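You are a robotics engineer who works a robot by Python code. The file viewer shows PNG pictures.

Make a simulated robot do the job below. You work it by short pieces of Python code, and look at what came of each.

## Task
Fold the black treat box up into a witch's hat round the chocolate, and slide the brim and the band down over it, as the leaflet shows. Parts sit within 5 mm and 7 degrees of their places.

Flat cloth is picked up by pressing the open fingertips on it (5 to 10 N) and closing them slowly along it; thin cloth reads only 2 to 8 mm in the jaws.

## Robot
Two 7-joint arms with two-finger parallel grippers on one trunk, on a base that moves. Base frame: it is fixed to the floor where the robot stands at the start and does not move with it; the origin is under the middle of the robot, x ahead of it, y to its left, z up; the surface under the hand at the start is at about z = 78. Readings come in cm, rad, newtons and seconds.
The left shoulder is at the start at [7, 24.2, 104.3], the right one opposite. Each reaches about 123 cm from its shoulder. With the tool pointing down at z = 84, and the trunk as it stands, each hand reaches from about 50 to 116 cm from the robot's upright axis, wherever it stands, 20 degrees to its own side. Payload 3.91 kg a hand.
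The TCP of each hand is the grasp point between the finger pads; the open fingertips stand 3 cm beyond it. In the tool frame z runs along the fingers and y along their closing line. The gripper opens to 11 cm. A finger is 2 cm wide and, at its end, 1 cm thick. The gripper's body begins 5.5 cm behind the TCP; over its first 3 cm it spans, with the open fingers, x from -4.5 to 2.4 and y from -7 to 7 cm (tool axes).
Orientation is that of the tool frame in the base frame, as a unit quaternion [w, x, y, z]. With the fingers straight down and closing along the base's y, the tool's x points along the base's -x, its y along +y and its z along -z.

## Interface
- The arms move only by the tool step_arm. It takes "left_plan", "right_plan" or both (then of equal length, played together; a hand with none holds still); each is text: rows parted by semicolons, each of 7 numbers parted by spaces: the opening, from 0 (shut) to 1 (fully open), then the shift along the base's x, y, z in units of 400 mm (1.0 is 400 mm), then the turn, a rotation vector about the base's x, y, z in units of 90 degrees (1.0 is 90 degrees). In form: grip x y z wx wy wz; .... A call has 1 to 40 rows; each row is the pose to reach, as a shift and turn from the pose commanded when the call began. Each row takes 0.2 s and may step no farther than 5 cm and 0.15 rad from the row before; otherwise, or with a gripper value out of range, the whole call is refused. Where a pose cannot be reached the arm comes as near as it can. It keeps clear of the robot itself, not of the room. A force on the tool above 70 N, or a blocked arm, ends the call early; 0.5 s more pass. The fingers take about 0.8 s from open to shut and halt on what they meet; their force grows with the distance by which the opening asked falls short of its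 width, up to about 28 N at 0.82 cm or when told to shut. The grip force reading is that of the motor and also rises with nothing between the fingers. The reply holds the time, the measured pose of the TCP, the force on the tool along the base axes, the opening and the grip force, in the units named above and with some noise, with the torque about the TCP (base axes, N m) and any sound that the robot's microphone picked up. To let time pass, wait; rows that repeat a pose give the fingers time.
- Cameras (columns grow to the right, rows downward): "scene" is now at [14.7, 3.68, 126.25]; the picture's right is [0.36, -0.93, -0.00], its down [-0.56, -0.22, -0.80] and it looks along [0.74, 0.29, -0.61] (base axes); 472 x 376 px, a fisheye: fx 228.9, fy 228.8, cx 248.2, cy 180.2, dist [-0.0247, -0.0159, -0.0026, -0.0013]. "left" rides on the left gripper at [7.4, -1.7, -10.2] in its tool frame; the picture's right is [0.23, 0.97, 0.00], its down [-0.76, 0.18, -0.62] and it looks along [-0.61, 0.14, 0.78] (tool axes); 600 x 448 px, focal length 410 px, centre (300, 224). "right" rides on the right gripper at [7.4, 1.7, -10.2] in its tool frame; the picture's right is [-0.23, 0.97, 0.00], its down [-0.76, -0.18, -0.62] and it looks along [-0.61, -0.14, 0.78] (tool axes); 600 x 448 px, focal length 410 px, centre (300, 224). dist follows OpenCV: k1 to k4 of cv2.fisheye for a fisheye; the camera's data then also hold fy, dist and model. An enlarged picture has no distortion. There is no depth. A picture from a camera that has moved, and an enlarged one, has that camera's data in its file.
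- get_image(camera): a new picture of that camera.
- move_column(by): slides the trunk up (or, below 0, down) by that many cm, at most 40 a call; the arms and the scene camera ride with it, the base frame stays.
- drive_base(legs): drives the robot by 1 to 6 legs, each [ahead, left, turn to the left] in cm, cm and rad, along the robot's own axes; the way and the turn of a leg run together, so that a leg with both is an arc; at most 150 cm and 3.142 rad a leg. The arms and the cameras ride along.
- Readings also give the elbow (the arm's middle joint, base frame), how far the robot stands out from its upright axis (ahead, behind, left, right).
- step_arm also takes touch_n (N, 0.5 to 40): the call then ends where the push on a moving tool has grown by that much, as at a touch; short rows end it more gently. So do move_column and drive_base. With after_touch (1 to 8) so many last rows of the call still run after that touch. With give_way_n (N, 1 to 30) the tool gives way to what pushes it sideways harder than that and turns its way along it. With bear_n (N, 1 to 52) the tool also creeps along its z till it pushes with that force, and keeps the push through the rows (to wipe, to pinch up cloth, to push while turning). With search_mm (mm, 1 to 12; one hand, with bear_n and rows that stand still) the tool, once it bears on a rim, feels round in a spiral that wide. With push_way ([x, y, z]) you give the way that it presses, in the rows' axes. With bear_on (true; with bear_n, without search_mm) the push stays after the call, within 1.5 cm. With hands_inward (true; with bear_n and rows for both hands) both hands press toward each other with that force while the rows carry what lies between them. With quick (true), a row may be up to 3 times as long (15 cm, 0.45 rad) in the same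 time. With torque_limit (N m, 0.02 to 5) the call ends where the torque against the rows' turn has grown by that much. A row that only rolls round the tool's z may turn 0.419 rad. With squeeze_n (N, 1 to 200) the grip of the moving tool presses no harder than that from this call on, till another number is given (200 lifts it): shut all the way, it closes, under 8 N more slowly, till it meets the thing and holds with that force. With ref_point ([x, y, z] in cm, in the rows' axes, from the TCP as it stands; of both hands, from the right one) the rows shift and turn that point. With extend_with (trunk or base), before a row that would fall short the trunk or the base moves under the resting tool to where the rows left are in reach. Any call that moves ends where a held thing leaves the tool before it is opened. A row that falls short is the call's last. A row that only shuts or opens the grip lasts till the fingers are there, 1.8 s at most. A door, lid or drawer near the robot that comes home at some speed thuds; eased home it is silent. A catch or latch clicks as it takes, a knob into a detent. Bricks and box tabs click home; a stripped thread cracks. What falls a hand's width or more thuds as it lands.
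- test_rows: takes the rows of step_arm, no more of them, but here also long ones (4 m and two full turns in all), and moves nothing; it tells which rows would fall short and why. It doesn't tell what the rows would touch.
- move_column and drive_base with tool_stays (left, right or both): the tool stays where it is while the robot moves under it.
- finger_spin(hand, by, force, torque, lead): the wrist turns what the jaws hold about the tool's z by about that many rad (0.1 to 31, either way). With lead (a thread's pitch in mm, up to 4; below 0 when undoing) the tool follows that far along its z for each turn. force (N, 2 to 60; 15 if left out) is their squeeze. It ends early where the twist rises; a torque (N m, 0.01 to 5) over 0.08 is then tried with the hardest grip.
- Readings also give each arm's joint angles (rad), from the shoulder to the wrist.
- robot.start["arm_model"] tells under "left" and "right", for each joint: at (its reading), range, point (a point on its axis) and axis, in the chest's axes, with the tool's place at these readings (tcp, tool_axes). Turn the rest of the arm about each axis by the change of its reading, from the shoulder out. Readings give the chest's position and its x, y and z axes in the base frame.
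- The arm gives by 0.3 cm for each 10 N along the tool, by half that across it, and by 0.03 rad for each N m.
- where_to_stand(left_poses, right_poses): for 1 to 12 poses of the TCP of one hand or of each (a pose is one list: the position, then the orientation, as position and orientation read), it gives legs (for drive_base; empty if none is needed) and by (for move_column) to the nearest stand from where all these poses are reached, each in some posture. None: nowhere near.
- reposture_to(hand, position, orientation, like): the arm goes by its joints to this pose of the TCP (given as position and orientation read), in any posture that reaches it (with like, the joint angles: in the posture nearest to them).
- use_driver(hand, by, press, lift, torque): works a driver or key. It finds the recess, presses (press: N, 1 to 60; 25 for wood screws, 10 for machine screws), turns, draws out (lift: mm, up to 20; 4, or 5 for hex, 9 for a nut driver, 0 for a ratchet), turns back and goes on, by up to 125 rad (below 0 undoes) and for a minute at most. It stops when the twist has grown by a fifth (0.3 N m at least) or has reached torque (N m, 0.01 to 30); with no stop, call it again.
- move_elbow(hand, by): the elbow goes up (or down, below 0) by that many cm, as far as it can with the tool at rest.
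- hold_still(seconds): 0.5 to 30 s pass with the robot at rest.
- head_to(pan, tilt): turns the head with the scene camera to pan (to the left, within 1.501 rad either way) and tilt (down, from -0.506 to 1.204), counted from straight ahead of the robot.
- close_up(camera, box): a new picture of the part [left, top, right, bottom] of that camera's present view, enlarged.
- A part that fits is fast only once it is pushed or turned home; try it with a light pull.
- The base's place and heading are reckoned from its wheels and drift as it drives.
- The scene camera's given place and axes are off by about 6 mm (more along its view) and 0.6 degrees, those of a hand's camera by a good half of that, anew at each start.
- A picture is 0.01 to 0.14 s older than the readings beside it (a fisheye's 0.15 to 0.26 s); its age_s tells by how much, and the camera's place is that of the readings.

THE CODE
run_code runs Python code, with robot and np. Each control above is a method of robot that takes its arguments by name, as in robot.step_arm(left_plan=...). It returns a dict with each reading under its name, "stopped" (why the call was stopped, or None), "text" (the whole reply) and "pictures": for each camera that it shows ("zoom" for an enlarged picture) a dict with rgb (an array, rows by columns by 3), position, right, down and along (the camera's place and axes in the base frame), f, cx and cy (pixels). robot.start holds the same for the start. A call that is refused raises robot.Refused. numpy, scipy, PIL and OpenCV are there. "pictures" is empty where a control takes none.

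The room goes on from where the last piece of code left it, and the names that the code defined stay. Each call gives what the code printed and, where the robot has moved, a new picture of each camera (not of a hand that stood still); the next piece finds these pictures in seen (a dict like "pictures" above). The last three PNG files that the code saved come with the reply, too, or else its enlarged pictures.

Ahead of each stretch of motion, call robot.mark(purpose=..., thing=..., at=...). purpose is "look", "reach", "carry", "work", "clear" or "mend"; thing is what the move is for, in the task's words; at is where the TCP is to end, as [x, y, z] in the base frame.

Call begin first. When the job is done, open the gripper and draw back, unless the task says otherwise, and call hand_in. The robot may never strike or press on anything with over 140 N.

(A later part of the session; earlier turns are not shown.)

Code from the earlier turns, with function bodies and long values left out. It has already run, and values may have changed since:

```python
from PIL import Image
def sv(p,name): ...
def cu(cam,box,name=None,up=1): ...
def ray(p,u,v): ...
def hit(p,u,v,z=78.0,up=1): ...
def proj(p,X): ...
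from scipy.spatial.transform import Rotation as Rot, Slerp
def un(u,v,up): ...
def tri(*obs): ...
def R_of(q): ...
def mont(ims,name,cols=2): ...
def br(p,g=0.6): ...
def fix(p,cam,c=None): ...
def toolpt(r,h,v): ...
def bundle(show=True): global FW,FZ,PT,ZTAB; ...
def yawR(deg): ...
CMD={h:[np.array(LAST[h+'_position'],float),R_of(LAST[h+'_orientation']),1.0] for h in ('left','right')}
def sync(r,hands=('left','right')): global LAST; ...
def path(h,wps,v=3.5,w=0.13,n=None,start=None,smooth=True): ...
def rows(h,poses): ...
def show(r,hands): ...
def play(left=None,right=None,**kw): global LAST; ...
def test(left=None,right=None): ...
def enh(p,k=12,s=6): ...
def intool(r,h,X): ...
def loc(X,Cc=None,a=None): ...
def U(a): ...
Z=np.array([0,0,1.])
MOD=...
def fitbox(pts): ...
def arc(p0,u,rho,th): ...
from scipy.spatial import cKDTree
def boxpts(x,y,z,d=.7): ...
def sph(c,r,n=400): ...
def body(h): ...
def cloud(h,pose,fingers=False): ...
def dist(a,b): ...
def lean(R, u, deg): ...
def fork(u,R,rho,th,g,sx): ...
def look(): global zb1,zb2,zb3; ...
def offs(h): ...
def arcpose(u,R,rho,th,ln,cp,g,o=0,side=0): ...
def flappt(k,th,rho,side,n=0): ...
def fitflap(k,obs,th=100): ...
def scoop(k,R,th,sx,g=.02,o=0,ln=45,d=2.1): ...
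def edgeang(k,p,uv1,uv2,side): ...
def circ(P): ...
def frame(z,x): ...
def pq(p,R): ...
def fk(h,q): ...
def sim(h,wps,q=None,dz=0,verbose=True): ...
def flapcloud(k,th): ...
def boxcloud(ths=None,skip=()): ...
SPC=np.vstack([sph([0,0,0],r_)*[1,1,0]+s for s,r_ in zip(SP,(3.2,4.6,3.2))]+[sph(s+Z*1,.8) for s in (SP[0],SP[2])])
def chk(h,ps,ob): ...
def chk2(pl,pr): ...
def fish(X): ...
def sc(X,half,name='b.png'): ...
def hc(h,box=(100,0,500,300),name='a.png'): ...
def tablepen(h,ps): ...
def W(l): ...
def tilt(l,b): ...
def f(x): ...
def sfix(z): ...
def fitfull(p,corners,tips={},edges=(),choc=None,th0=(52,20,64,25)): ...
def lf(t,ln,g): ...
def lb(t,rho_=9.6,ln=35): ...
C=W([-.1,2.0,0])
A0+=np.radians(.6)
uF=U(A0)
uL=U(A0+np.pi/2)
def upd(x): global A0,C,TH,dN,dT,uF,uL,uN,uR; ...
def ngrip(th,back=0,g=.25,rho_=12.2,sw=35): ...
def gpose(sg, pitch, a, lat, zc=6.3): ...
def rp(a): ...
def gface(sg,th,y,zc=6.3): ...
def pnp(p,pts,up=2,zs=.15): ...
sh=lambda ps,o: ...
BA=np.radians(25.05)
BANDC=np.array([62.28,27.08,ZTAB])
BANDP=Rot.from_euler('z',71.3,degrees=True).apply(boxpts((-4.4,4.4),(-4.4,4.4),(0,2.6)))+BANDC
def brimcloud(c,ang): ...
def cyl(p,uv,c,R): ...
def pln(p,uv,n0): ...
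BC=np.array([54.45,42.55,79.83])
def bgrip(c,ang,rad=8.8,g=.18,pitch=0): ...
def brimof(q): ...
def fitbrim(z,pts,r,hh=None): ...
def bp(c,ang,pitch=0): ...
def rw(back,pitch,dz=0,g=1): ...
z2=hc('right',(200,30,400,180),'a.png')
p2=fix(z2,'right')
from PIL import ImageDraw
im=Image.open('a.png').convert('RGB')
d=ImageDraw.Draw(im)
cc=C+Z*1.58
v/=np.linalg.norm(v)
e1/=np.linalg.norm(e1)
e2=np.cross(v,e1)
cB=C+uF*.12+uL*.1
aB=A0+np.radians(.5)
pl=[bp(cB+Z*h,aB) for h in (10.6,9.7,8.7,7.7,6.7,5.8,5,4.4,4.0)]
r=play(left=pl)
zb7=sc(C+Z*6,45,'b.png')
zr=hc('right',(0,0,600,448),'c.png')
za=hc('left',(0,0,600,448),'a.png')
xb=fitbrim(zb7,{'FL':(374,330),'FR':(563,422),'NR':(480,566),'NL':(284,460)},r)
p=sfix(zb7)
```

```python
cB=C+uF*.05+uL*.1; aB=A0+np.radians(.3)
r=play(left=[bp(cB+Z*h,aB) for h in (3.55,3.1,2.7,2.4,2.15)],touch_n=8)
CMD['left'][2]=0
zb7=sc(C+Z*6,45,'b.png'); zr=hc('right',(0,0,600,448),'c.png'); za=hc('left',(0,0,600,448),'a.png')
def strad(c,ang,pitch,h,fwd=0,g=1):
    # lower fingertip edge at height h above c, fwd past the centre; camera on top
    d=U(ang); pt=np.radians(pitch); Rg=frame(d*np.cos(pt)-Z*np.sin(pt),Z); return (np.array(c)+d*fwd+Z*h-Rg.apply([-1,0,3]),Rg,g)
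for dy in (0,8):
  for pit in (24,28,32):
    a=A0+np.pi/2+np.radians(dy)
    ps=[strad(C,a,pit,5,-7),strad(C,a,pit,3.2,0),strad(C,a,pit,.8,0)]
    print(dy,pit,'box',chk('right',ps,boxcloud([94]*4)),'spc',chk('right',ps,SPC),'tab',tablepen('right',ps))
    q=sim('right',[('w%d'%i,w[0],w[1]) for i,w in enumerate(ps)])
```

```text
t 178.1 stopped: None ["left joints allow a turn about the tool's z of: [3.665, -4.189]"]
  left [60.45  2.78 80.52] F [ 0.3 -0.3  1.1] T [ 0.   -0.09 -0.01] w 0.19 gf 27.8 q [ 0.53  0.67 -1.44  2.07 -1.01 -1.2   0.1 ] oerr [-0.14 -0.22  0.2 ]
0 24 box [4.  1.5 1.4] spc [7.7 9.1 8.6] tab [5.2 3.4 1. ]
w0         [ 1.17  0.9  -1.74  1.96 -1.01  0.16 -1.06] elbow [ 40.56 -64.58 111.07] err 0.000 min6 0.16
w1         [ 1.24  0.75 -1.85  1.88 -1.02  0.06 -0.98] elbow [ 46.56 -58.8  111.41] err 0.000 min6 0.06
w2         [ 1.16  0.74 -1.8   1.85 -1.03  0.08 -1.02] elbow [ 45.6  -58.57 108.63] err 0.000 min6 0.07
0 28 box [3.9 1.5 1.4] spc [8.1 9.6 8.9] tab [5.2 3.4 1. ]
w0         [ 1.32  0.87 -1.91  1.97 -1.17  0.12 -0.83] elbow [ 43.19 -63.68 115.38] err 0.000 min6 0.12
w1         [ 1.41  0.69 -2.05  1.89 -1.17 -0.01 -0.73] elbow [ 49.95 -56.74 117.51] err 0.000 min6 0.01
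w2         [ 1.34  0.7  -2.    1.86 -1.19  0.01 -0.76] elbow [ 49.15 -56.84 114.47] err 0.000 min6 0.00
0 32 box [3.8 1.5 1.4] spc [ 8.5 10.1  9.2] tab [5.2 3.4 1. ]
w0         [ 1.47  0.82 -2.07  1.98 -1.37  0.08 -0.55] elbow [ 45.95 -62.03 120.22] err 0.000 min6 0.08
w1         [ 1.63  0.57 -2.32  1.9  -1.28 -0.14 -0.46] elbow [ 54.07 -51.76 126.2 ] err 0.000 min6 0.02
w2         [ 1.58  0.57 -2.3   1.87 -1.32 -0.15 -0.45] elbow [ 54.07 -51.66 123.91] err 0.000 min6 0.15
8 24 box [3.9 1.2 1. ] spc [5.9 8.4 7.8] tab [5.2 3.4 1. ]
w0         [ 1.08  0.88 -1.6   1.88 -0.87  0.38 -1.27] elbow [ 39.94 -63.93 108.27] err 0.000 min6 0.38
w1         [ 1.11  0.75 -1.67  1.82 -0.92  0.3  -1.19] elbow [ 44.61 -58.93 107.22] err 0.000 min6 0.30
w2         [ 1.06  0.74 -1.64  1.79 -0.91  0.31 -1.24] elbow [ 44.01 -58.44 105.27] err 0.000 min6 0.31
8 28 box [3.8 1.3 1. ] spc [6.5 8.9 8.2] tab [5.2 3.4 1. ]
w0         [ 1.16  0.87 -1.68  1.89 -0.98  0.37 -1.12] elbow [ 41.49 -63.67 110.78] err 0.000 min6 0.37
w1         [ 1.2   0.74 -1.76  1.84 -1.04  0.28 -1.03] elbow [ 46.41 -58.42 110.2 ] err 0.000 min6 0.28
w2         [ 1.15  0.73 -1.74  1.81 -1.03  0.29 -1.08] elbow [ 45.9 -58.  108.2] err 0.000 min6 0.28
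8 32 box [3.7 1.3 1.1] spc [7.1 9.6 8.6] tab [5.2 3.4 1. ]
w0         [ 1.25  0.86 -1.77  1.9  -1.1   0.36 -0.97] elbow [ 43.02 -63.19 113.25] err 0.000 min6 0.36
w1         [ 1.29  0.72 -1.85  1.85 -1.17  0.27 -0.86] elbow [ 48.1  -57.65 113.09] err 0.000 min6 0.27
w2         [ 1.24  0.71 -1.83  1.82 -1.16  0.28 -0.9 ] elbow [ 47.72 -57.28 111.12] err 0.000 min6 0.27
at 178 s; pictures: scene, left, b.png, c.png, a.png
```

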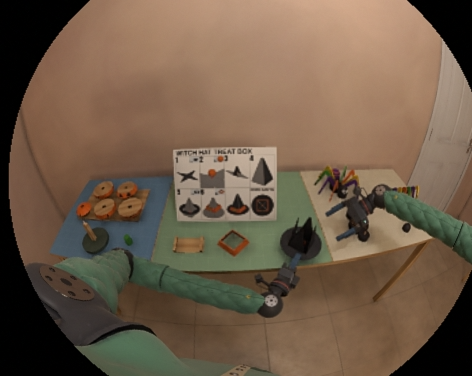

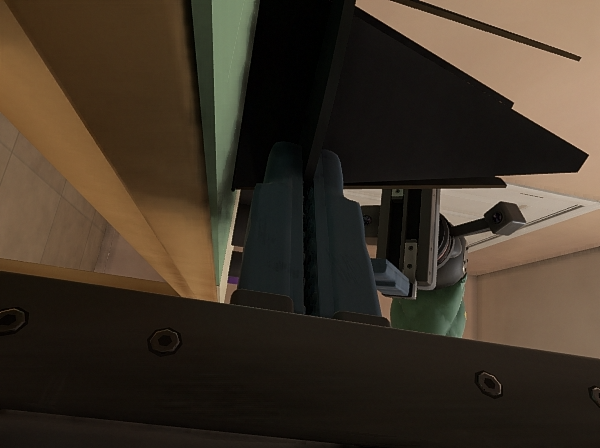

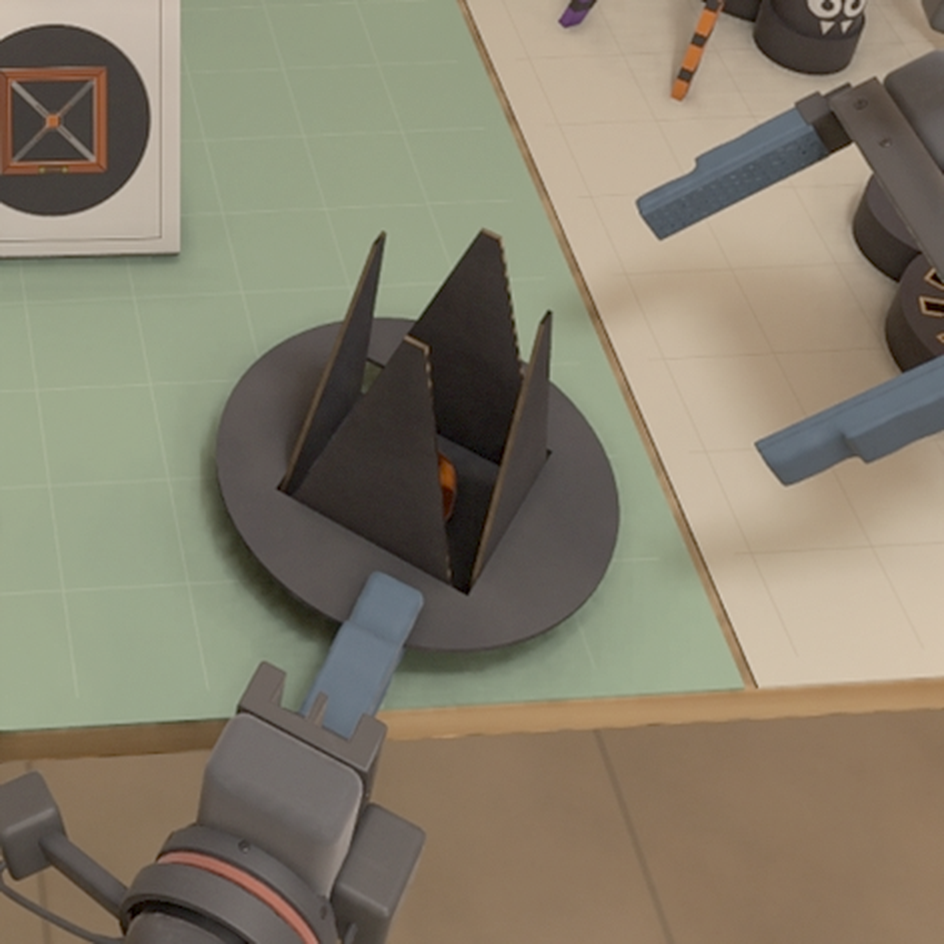

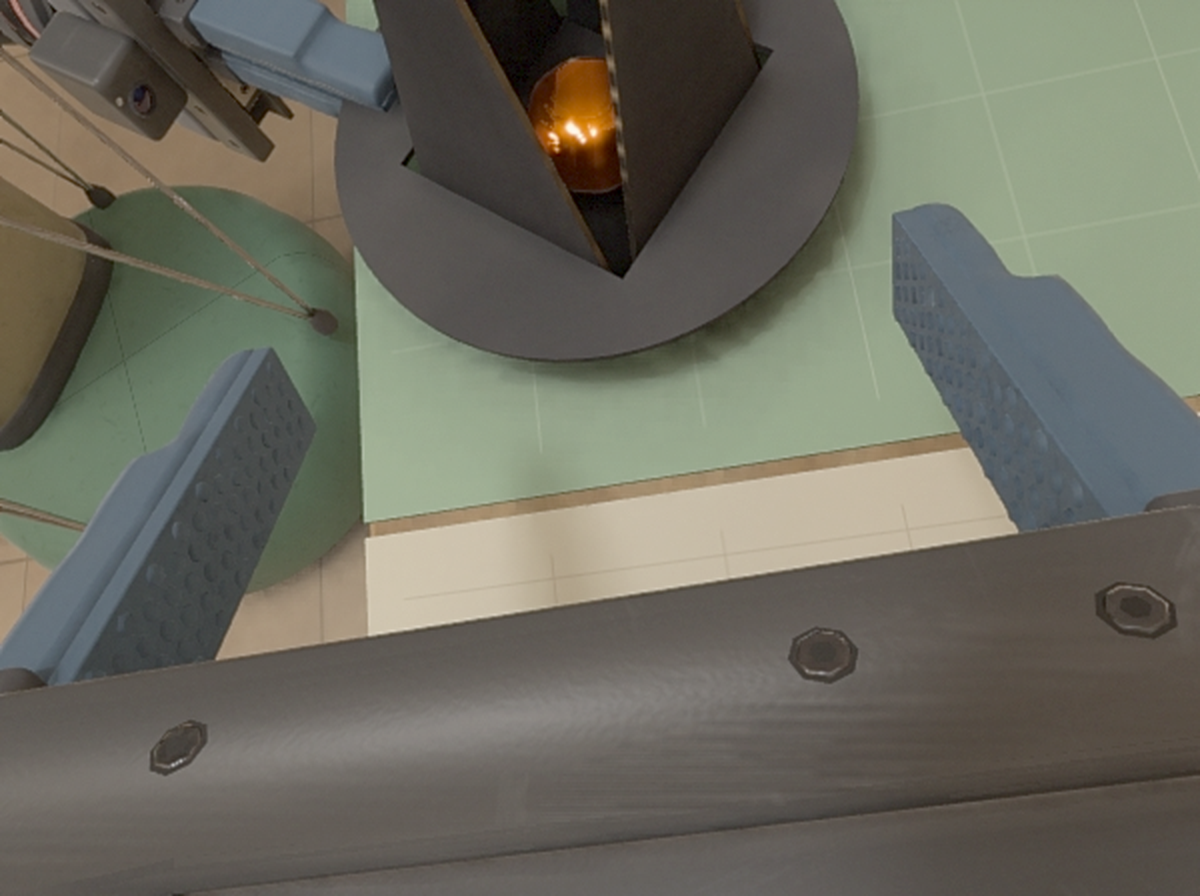

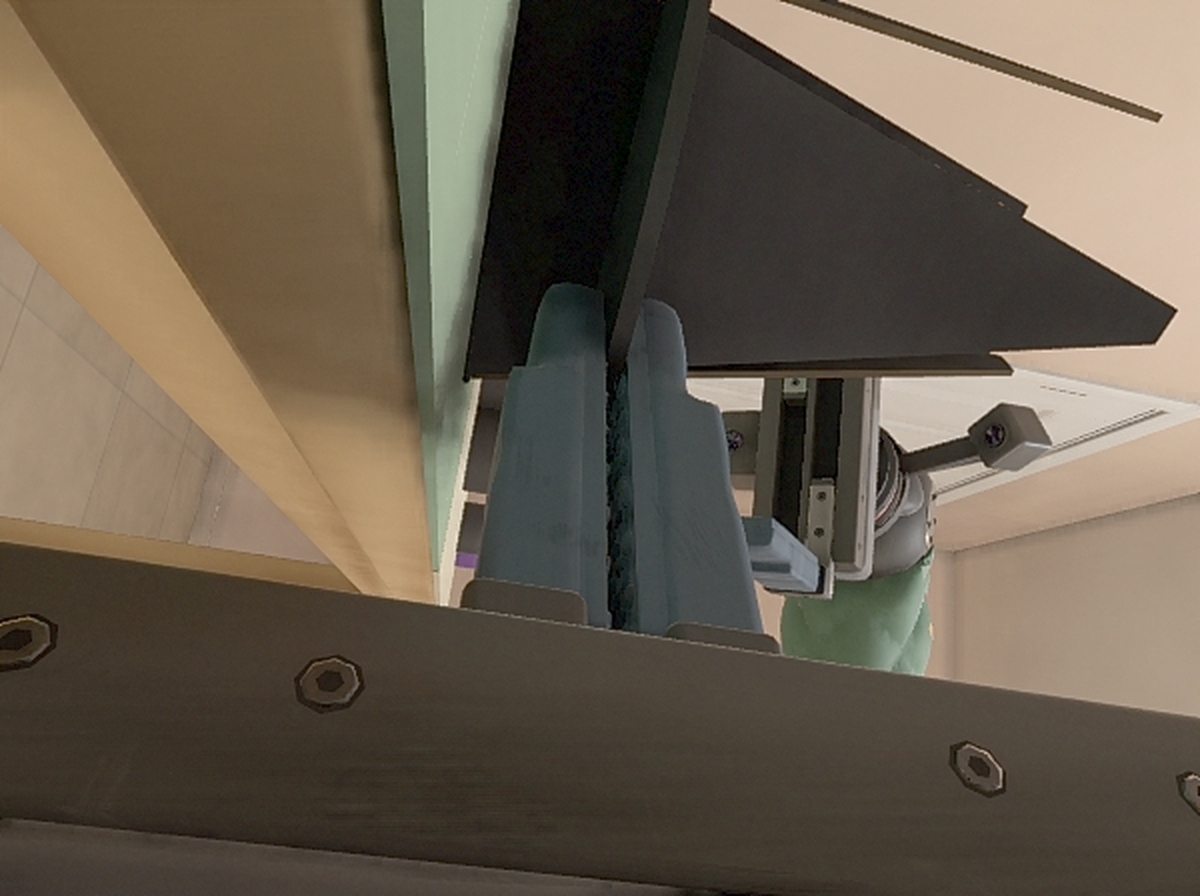

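```python
pL,RL,_=CMD['left']; dL=RL.apply([0,0,1])
BA2=np.radians(71.3-90); BC2=np.array([BANDC[0],BANDC[1],ZTAB]); print(BC2)
g1=.072
pl0=[(pL+Z*.08,RL,g1)]*3+[(pL+Z*.08-dL*s,RL,g1) for s in (.6,1.6,3)]
pre=strad(BC2,BA2,26,5,-2.5)
Rm=Slerp([0,1],Rot.concatenate([RL,pre[1]]))
wl=[(pL-dL*6.5+Z*2.5+uL*1.5,Rm(.15),.2),(np.array([52.5,16,87.]),Rm(.6),.7),pre]
pl1=path('left',wl,v=3.2,w=.135,start=pl0[-1])
aR=A0+np.pi/2+np.radians(8)
wr=[strad(C,aR,26,5.2,-7),strad(C,aR,25,3.6,0)]
pr1=path('right',wr[:1],v=1.5,w=.085); pr1+=path('right',wr[1:],v=1.4,start=pr1[-1])
print(len(pl1),len(pr1))
HAT=np.vstack([boxcloud([93]*4),brimcloud(C+Z*2.3,A0)])
print('L table',tablepen('left',pl0+pl1)); print('L hat',chk('left',pl1,HAT)); print('L band',chk('left',pl1,BANDP))
print('R hat',chk('right',pr1,HAT)); print('R spc',chk('right',pr1,SPC)); print('LR',chk2(pl1,pr1))
gb=strad(BC2,BA2,26,.2,.3)
STAND=Rot.from_euler('z',BA).apply(boxpts((-4.5,4.5),(-8,8),(-1.8,0),.5))+BC
print('stand',chk('left',pl1+[gb],STAND),tablepen('left',[gb]))
q=sim('left',[('w%d'%i,w[0],w[1]) for i,w in enumerate(wl+[gb,strad(C,A0,26,16,.3),strad(C,A0,26,1,.3)])])
print([chk('left',[strad(C,A0,26,h,.3,.78)],boxcloud([t]*4,)) for h,t in ((1,105),(3,100),(6,96))])
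```

```text
[62.28 27.08 78.04]
13 14
L table [0.3 0.3 0.3 0.3 0.3 0.5 1.8 2.6 2.8 2.8 3.  3.4 4.  4.4 3.5 3.7 4.2 4.7 5. ]
L hat [ 2.3  3.8  5.   6.2  7.6  9.2 10.9 11.6 11.8 11.8 12.4 13.2 14.4]
L band [10.5 10.5 10.5 10.7  9.1  8.2  6.6  4.8  2.7  1.9  1.9  2.1  2.7]
R hat [6.7 6.2 5.6 5.  4.6 4.  3.5 3.1 2.6 2.2 1.5 1.2 1.2 1.2]
R spc [8.2 7.6 7.2 6.8 6.7 6.4 6.2 6.3 6.5 6.7 7.  7.4 8.  8.6]
LR [14.5 14.4 14.4 14.5 14.7 15.1 15.5 15.9 16.4 16.8 17.5 18.1 18.9 17.8]
stand [16.5 15.7 14.9 14.3 14.2 13.5 12.1 10.8  9.1  6.6  4.2  3.2  3.8  0.2] [0.2]
w0         [ 0.55  0.78 -1.52  2.21 -0.97 -1.2  -0.15] elbow [28.74 59.39 91.7 ] err 0.000 min6 1.20
w1         [ 0.77  1.08 -1.66  2.4  -0.7  -1.04 -0.81] elbow [ 26.68  69.91 105.7 ] err 0.000 min6 1.04
w2         [ 1.    1.28 -1.78  2.32 -0.44 -0.78 -1.43] elbow [ 22.47  74.67 115.76] err 0.000 min6 0.78
w3         [ 0.96  1.2  -1.78  2.21 -0.49 -0.78 -1.37] elbow [ 25.52  72.92 112.77] err 0.000 min6 0.78
w4         [ 1.2   0.73 -1.67  2.26  0.02 -1.28 -1.61] elbow [ 46.88  57.08 110.66] err 0.000 min6 0.81
w5         [ 1.03  0.69 -1.75  2.08 -0.23 -1.18 -1.5 ] elbow [ 44.6   55.34 103.22] err 0.000 min6 1.18
[array([0.4]), array([0.6]), array([0.7])]
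at 178 s; pictures: none, as the robot has not moved
```

```python
zs=sc(np.array([58,35,79.]),45,'b.png')
```

```text
at 178 s; pictures: b.png
```

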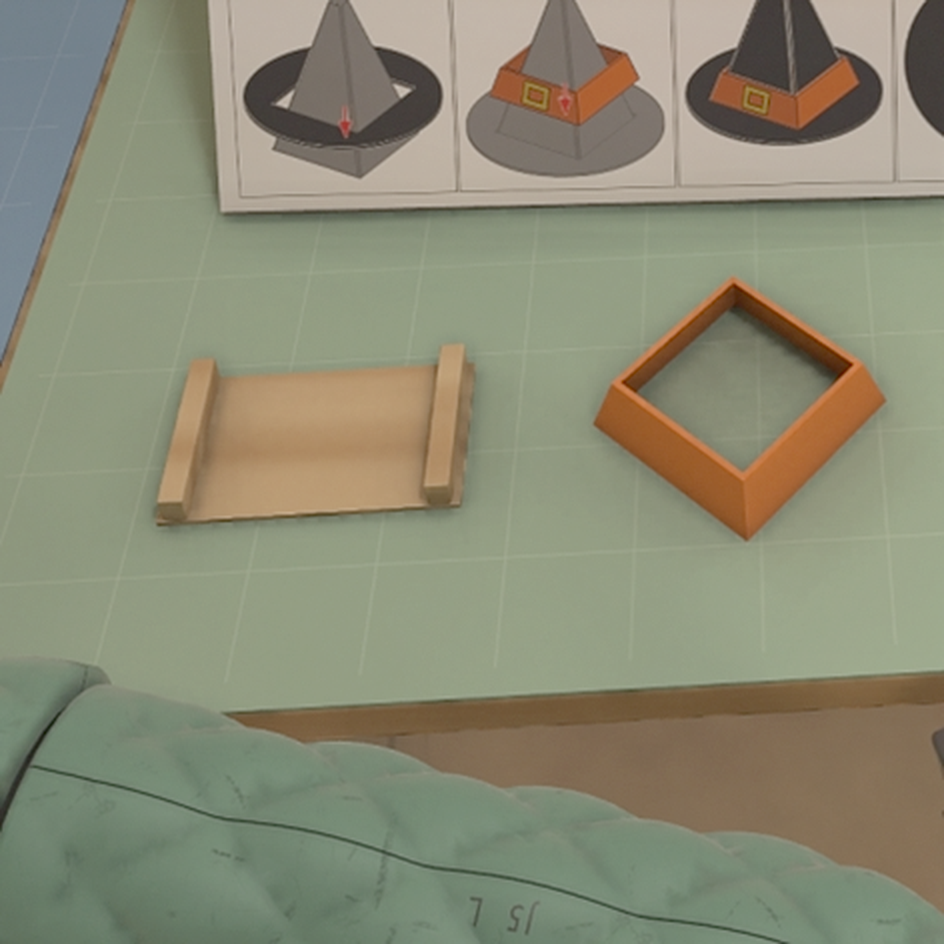

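```python
p=sfix(zs)
sc4=[hit(p,*uv,ZTAB+.2,2) for uv in ((156,521),(462,503),(475,364))]; print(sc4)
STAND=np.array([sc4[1]+(sc4[0]-sc4[1])*a+(sc4[2]-sc4[1])*b+Z*h for a in np.linspace(0,1,25) for b in np.linspace(0,1,17) for h in (0,.7,1.4)])
bt=[hit(p,*uv,ZTAB+2.55,2) for uv in ((734,277),(862,363),(745,480),(612,384))]; bb=[hit(p,*uv,ZTAB,2) for uv in ((886,399),(748,541),(593,423))]
print(np.mean(bt,0),(bb[0]+bb[2])/2,[np.linalg.norm(bb[i]-bb[i+1]) for i in (0,1)],np.degrees(np.arctan2(*(bb[0]-bb[1])[1::-1])),np.degrees(np.arctan2(*(bb[2]-bb[1])[1::-1])))
print('stand',chk('left',pl1+[gb],STAND))
for pit in (26,29,32):
    g_=strad(BC2,BA2,pit,.2,.3,.93); P=cloud('left',g_); print(pit,chk('left',[g_],STAND),'body low',P[:,2].min()-ZTAB,'body-hat',[round(dist(cloud('left',strad(C,A0,pit,h,.3,.78)),cKDTree(boxcloud([t]*4))),1) for h,t in ((1,105),(3,100),(6,96))])
```

```text
[array([48.77, 46.63, 78.24]), array([53.82, 35.67, 78.24]), array([60.02, 38.63, 78.24])]
[61.94 27.05 80.59] [61.98 27.1  78.04] [np.float64(8.721532263386447), np.float64(8.752737705361076)] -18.149442667161615 71.28279852868705
stand [18.7 17.8 16.9 16.2 15.9 15.7 14.2 12.7 10.9  8.4  5.7  3.8  4.   0.2]
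26 [0.2] body low 0.7803755856600816 body-hat [np.float64(3.6), np.float64(3.3), np.float64(3.0)]
29 [0.3] body low 1.2597127971059763 body-hat [np.float64(3.4), np.float64(3.0), np.float64(2.7)]
32 [0.3] body low 1.7361454094347408 body-hat [np.float64(3.1), np.float64(2.7), np.float64(2.3)]
at 178 s; pictures: none, as the robot has not moved
```

```python
robot.mark(purpose='clear',thing='brim',at=list(map(float,pl0[-1][0])))
r=play(left=pl0)
zb7=sc(C+Z*6,45,'b.png'); zr=hc('right',(0,0,600,448),'c.png'); za=hc('left',(0,0,600,448),'a.png')
```

```text
t 180.0 stopped: None ["left joints allow a turn about the tool's z of: [3.665, -4.014]"]
  left [57.63  3.36 80.47] F [ 0.  -0.1 -0.1] T [0.02 0.02 0.01] w 0.79 gf 0.1 q [ 0.51  0.69 -1.47  2.11 -1.03 -1.23  0.09] oerr [-0.06 -0.05  0.26]
at 180 s; pictures: scene, left, b.png, c.png, a.png
```

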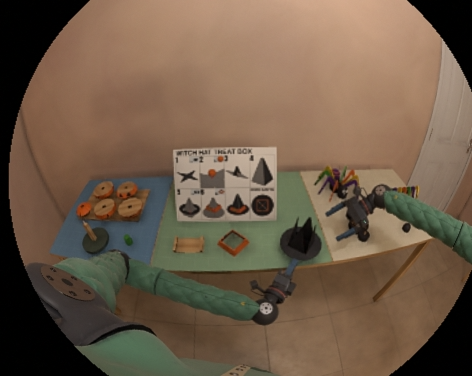

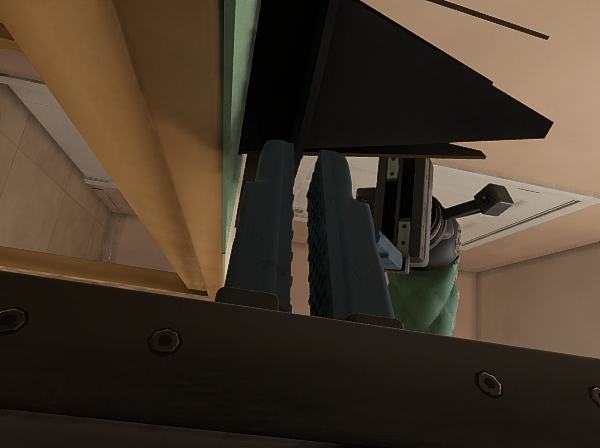

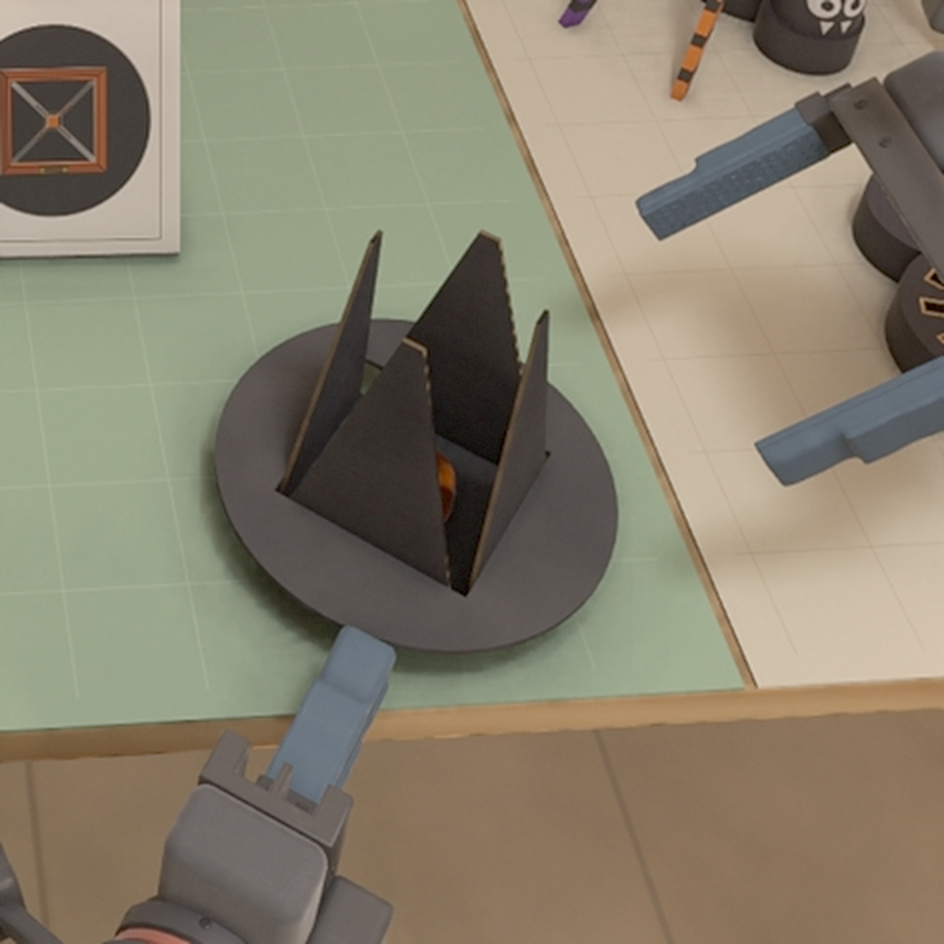

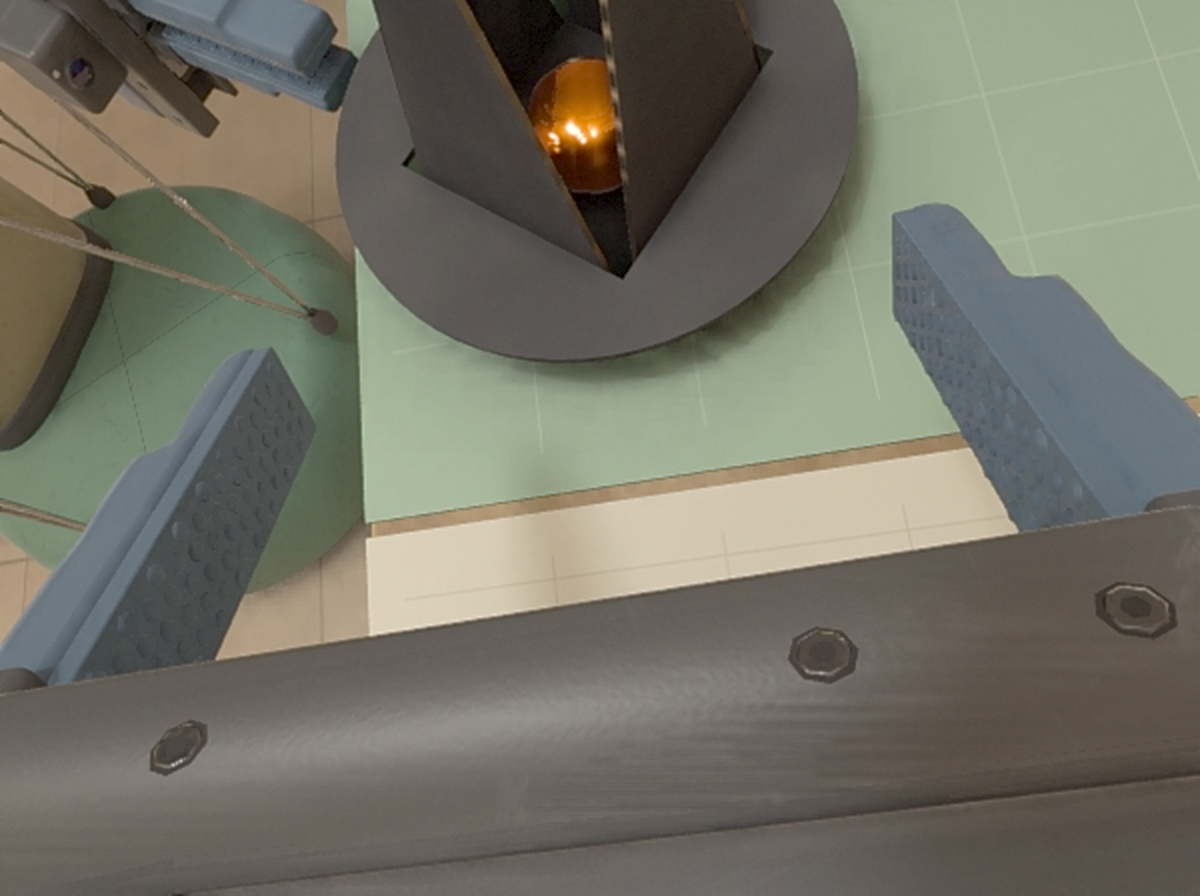

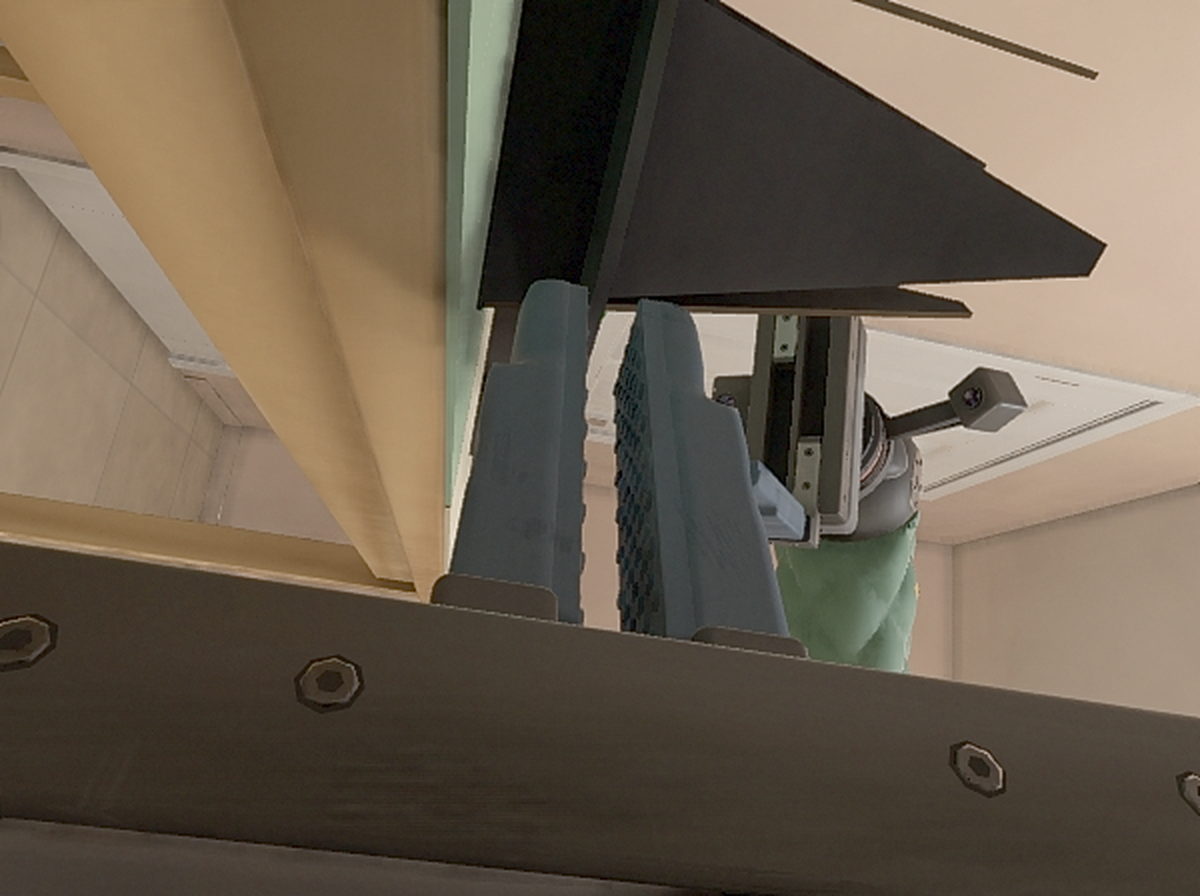

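```python
BC2=np.array([62.05,27.08,ZTAB]); BA2=np.radians(-18.5)
pre=strad(BC2,BA2,32,4.5,-1.5)
Rm=Slerp([0,1],Rot.concatenate([RL,pre[1]]))
wl=[(pL-dL*6.5+Z*2.5+uL*1.5,Rm(.15),.2),(np.array([52.5,16,87.]),Rm(.6),.7),pre]
pl1=path('left',wl,v=3.2,w=.13)
C=W([.08,.05,0])
wr=[strad(C,aR,26,5.2,-7),strad(C,aR,25,3.4,.3)]
pr1=path('right',wr[:1],v=1.5,w=.085); pr1+=path('right',wr[1:],v=1.4,start=pr1[-1])
print(len(pl1),len(pr1),tablepen('left',pl1).min(),chk('left',pl1,HAT).min(),chk('left',pl1,BANDP).min(),chk('right',pr1,HAT).min())
robot.mark(purpose='reach',thing='brim',at=list(map(float,wr[-1][0])))
r=play(left=pl1,right=pr1)
zb7=sc(C+Z*6,45,'b.png'); zr=hc('right',(0,0,600,448),'c.png'); za=hc('left',(0,0,600,448),'a.png')
```

```text
13 14 1.8 2.3 1.6 1.1
t 184.0 stopped: None ["left joints allow a turn about the tool's z of: [1.745, -6.283]", "right joints allow a turn about the tool's z of: [5.934, -2.094]"]
  left [58.78 28.19 85.  ] F [ 0.1 -0.6 -0.4] T [-0.02 -0.01 -0.02] w 10.96 gf 0.1 q [ 1.09  1.26 -1.83  2.33 -0.23 -0.81 -1.55] oerr [-0.15 -0.04 -0.  ]
  right [69.19  0.68 83.4 ] F [ 0.3  0.7 -0.3] T [ 0.05  0.01 -0.01] w 11.05 gf 0.1 q [ 1.15  0.76 -1.7   1.84 -0.97  0.28 -1.13] oerr [-0.63  0.02 -0.07]
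at 184 s; pictures: scene, right, left, b.png, c.png, a.png
```

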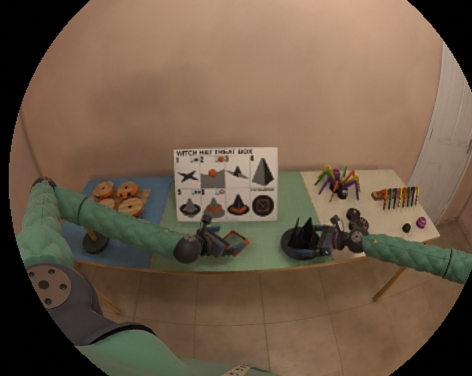

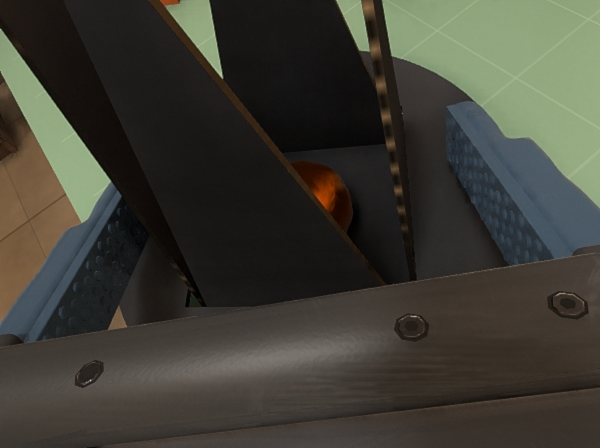

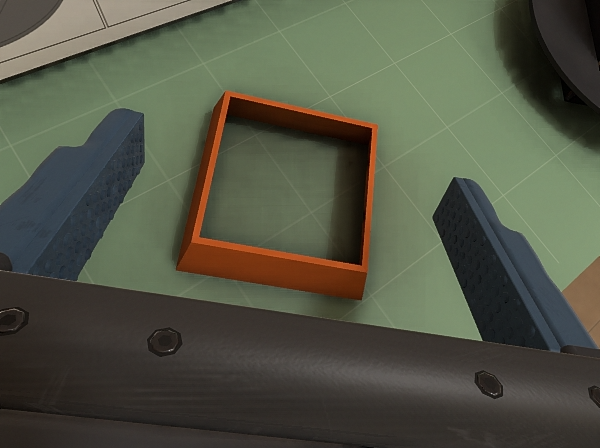

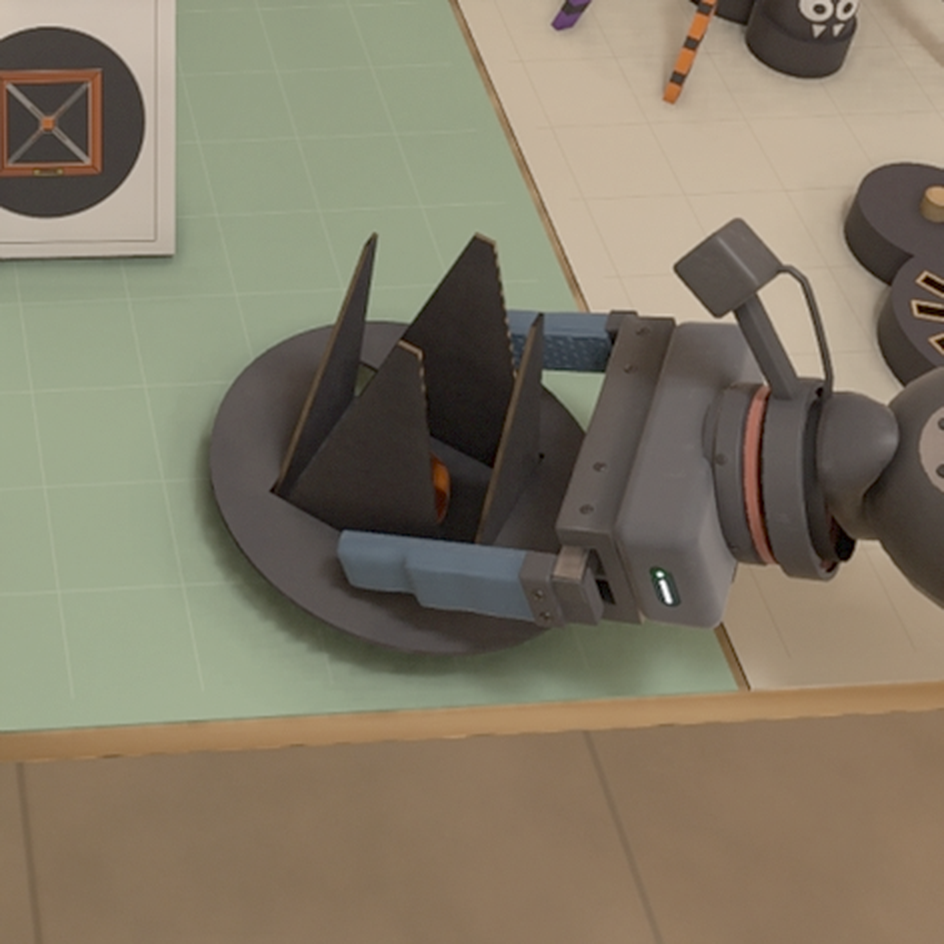

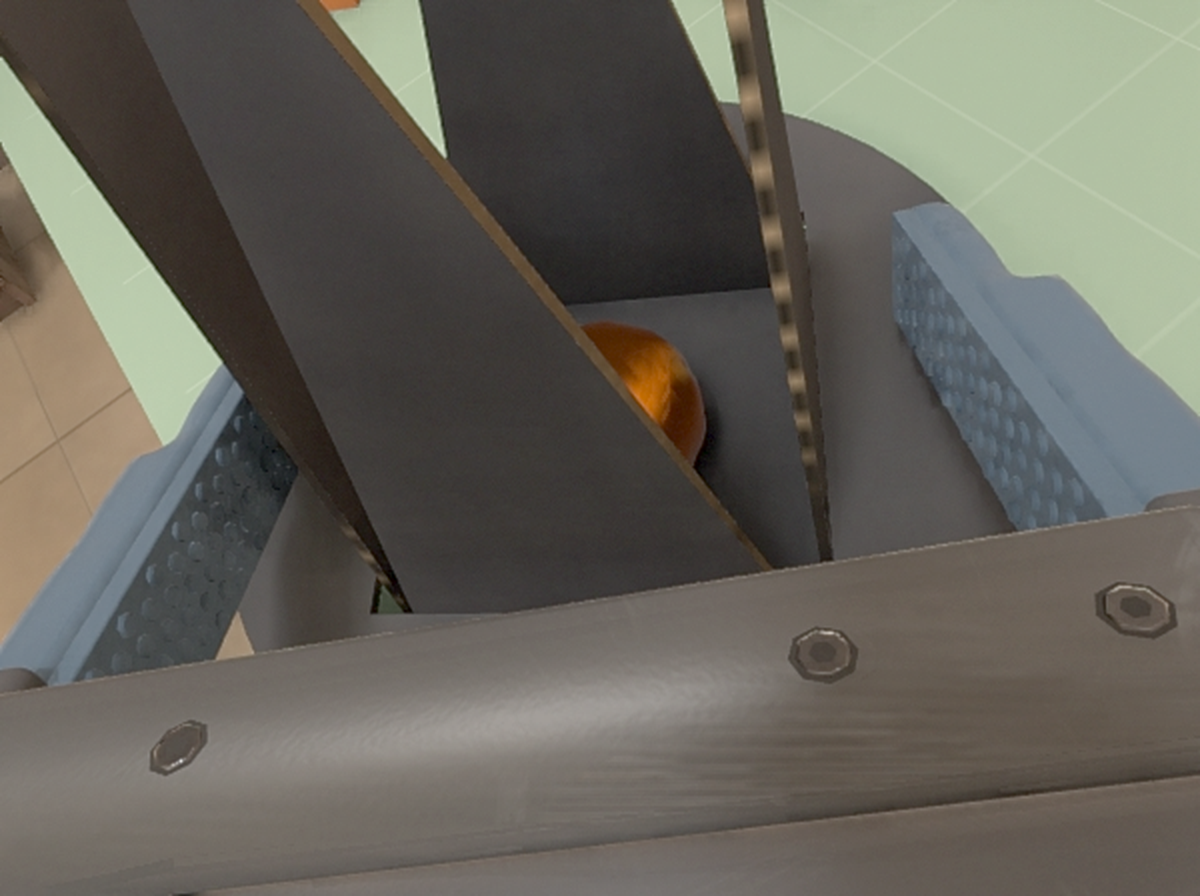

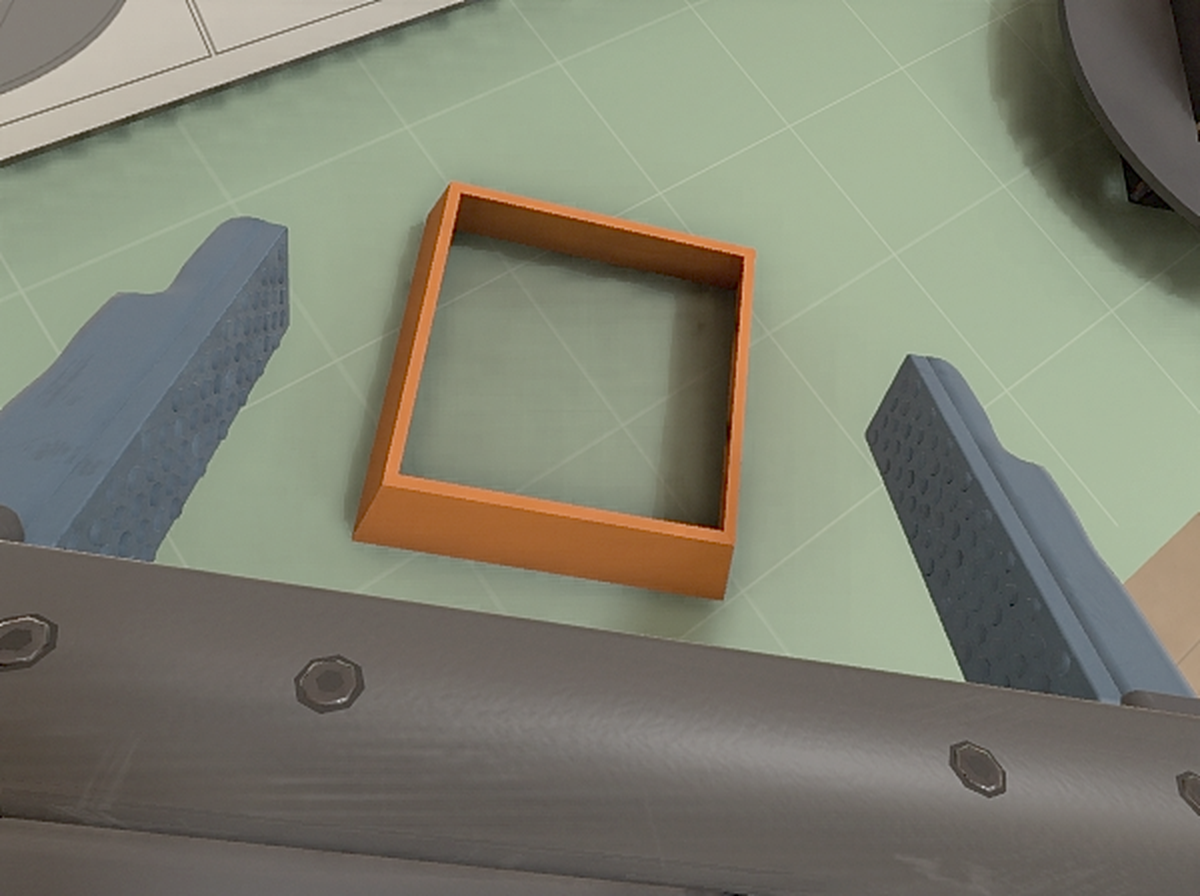

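```python
zl_band=za
robot.mark(purpose='work',thing='brim',at=list(map(float,strad(C,aR,25,.9,.2)[0])))
r=play(right=[strad(C,aR,25,h,.2) for h in (2.95,2.55,2.2,1.9,1.6,1.35,1.15,1.0,1.0)],touch_n=10)
CMD['right'][2]=1
print(loc(toolpt(r,'right',[-1,0,3])))
zb7=sc(C+Z*6,45,'b.png'); zr=hc('right',(0,0,600,448),'c.png'); za=hc('left',(400,0,600,150),'a.png')
```

```text
t 186.3 stopped: None ["right joints allow a turn about the tool's z of: [5.934, -2.094]"]
  right [69.11  0.53 80.93] F [0.5 0.5 1.7] T [ 0.04 -0.01  0.01] w 11.05 gf 0.2 q [ 1.09  0.75 -1.66  1.81 -0.96  0.3  -1.19] oerr [-0.41  0.1  -0.21]
[0.04 0.22 0.53]
at 186 s; pictures: scene, right, b.png, c.png, a.png
```

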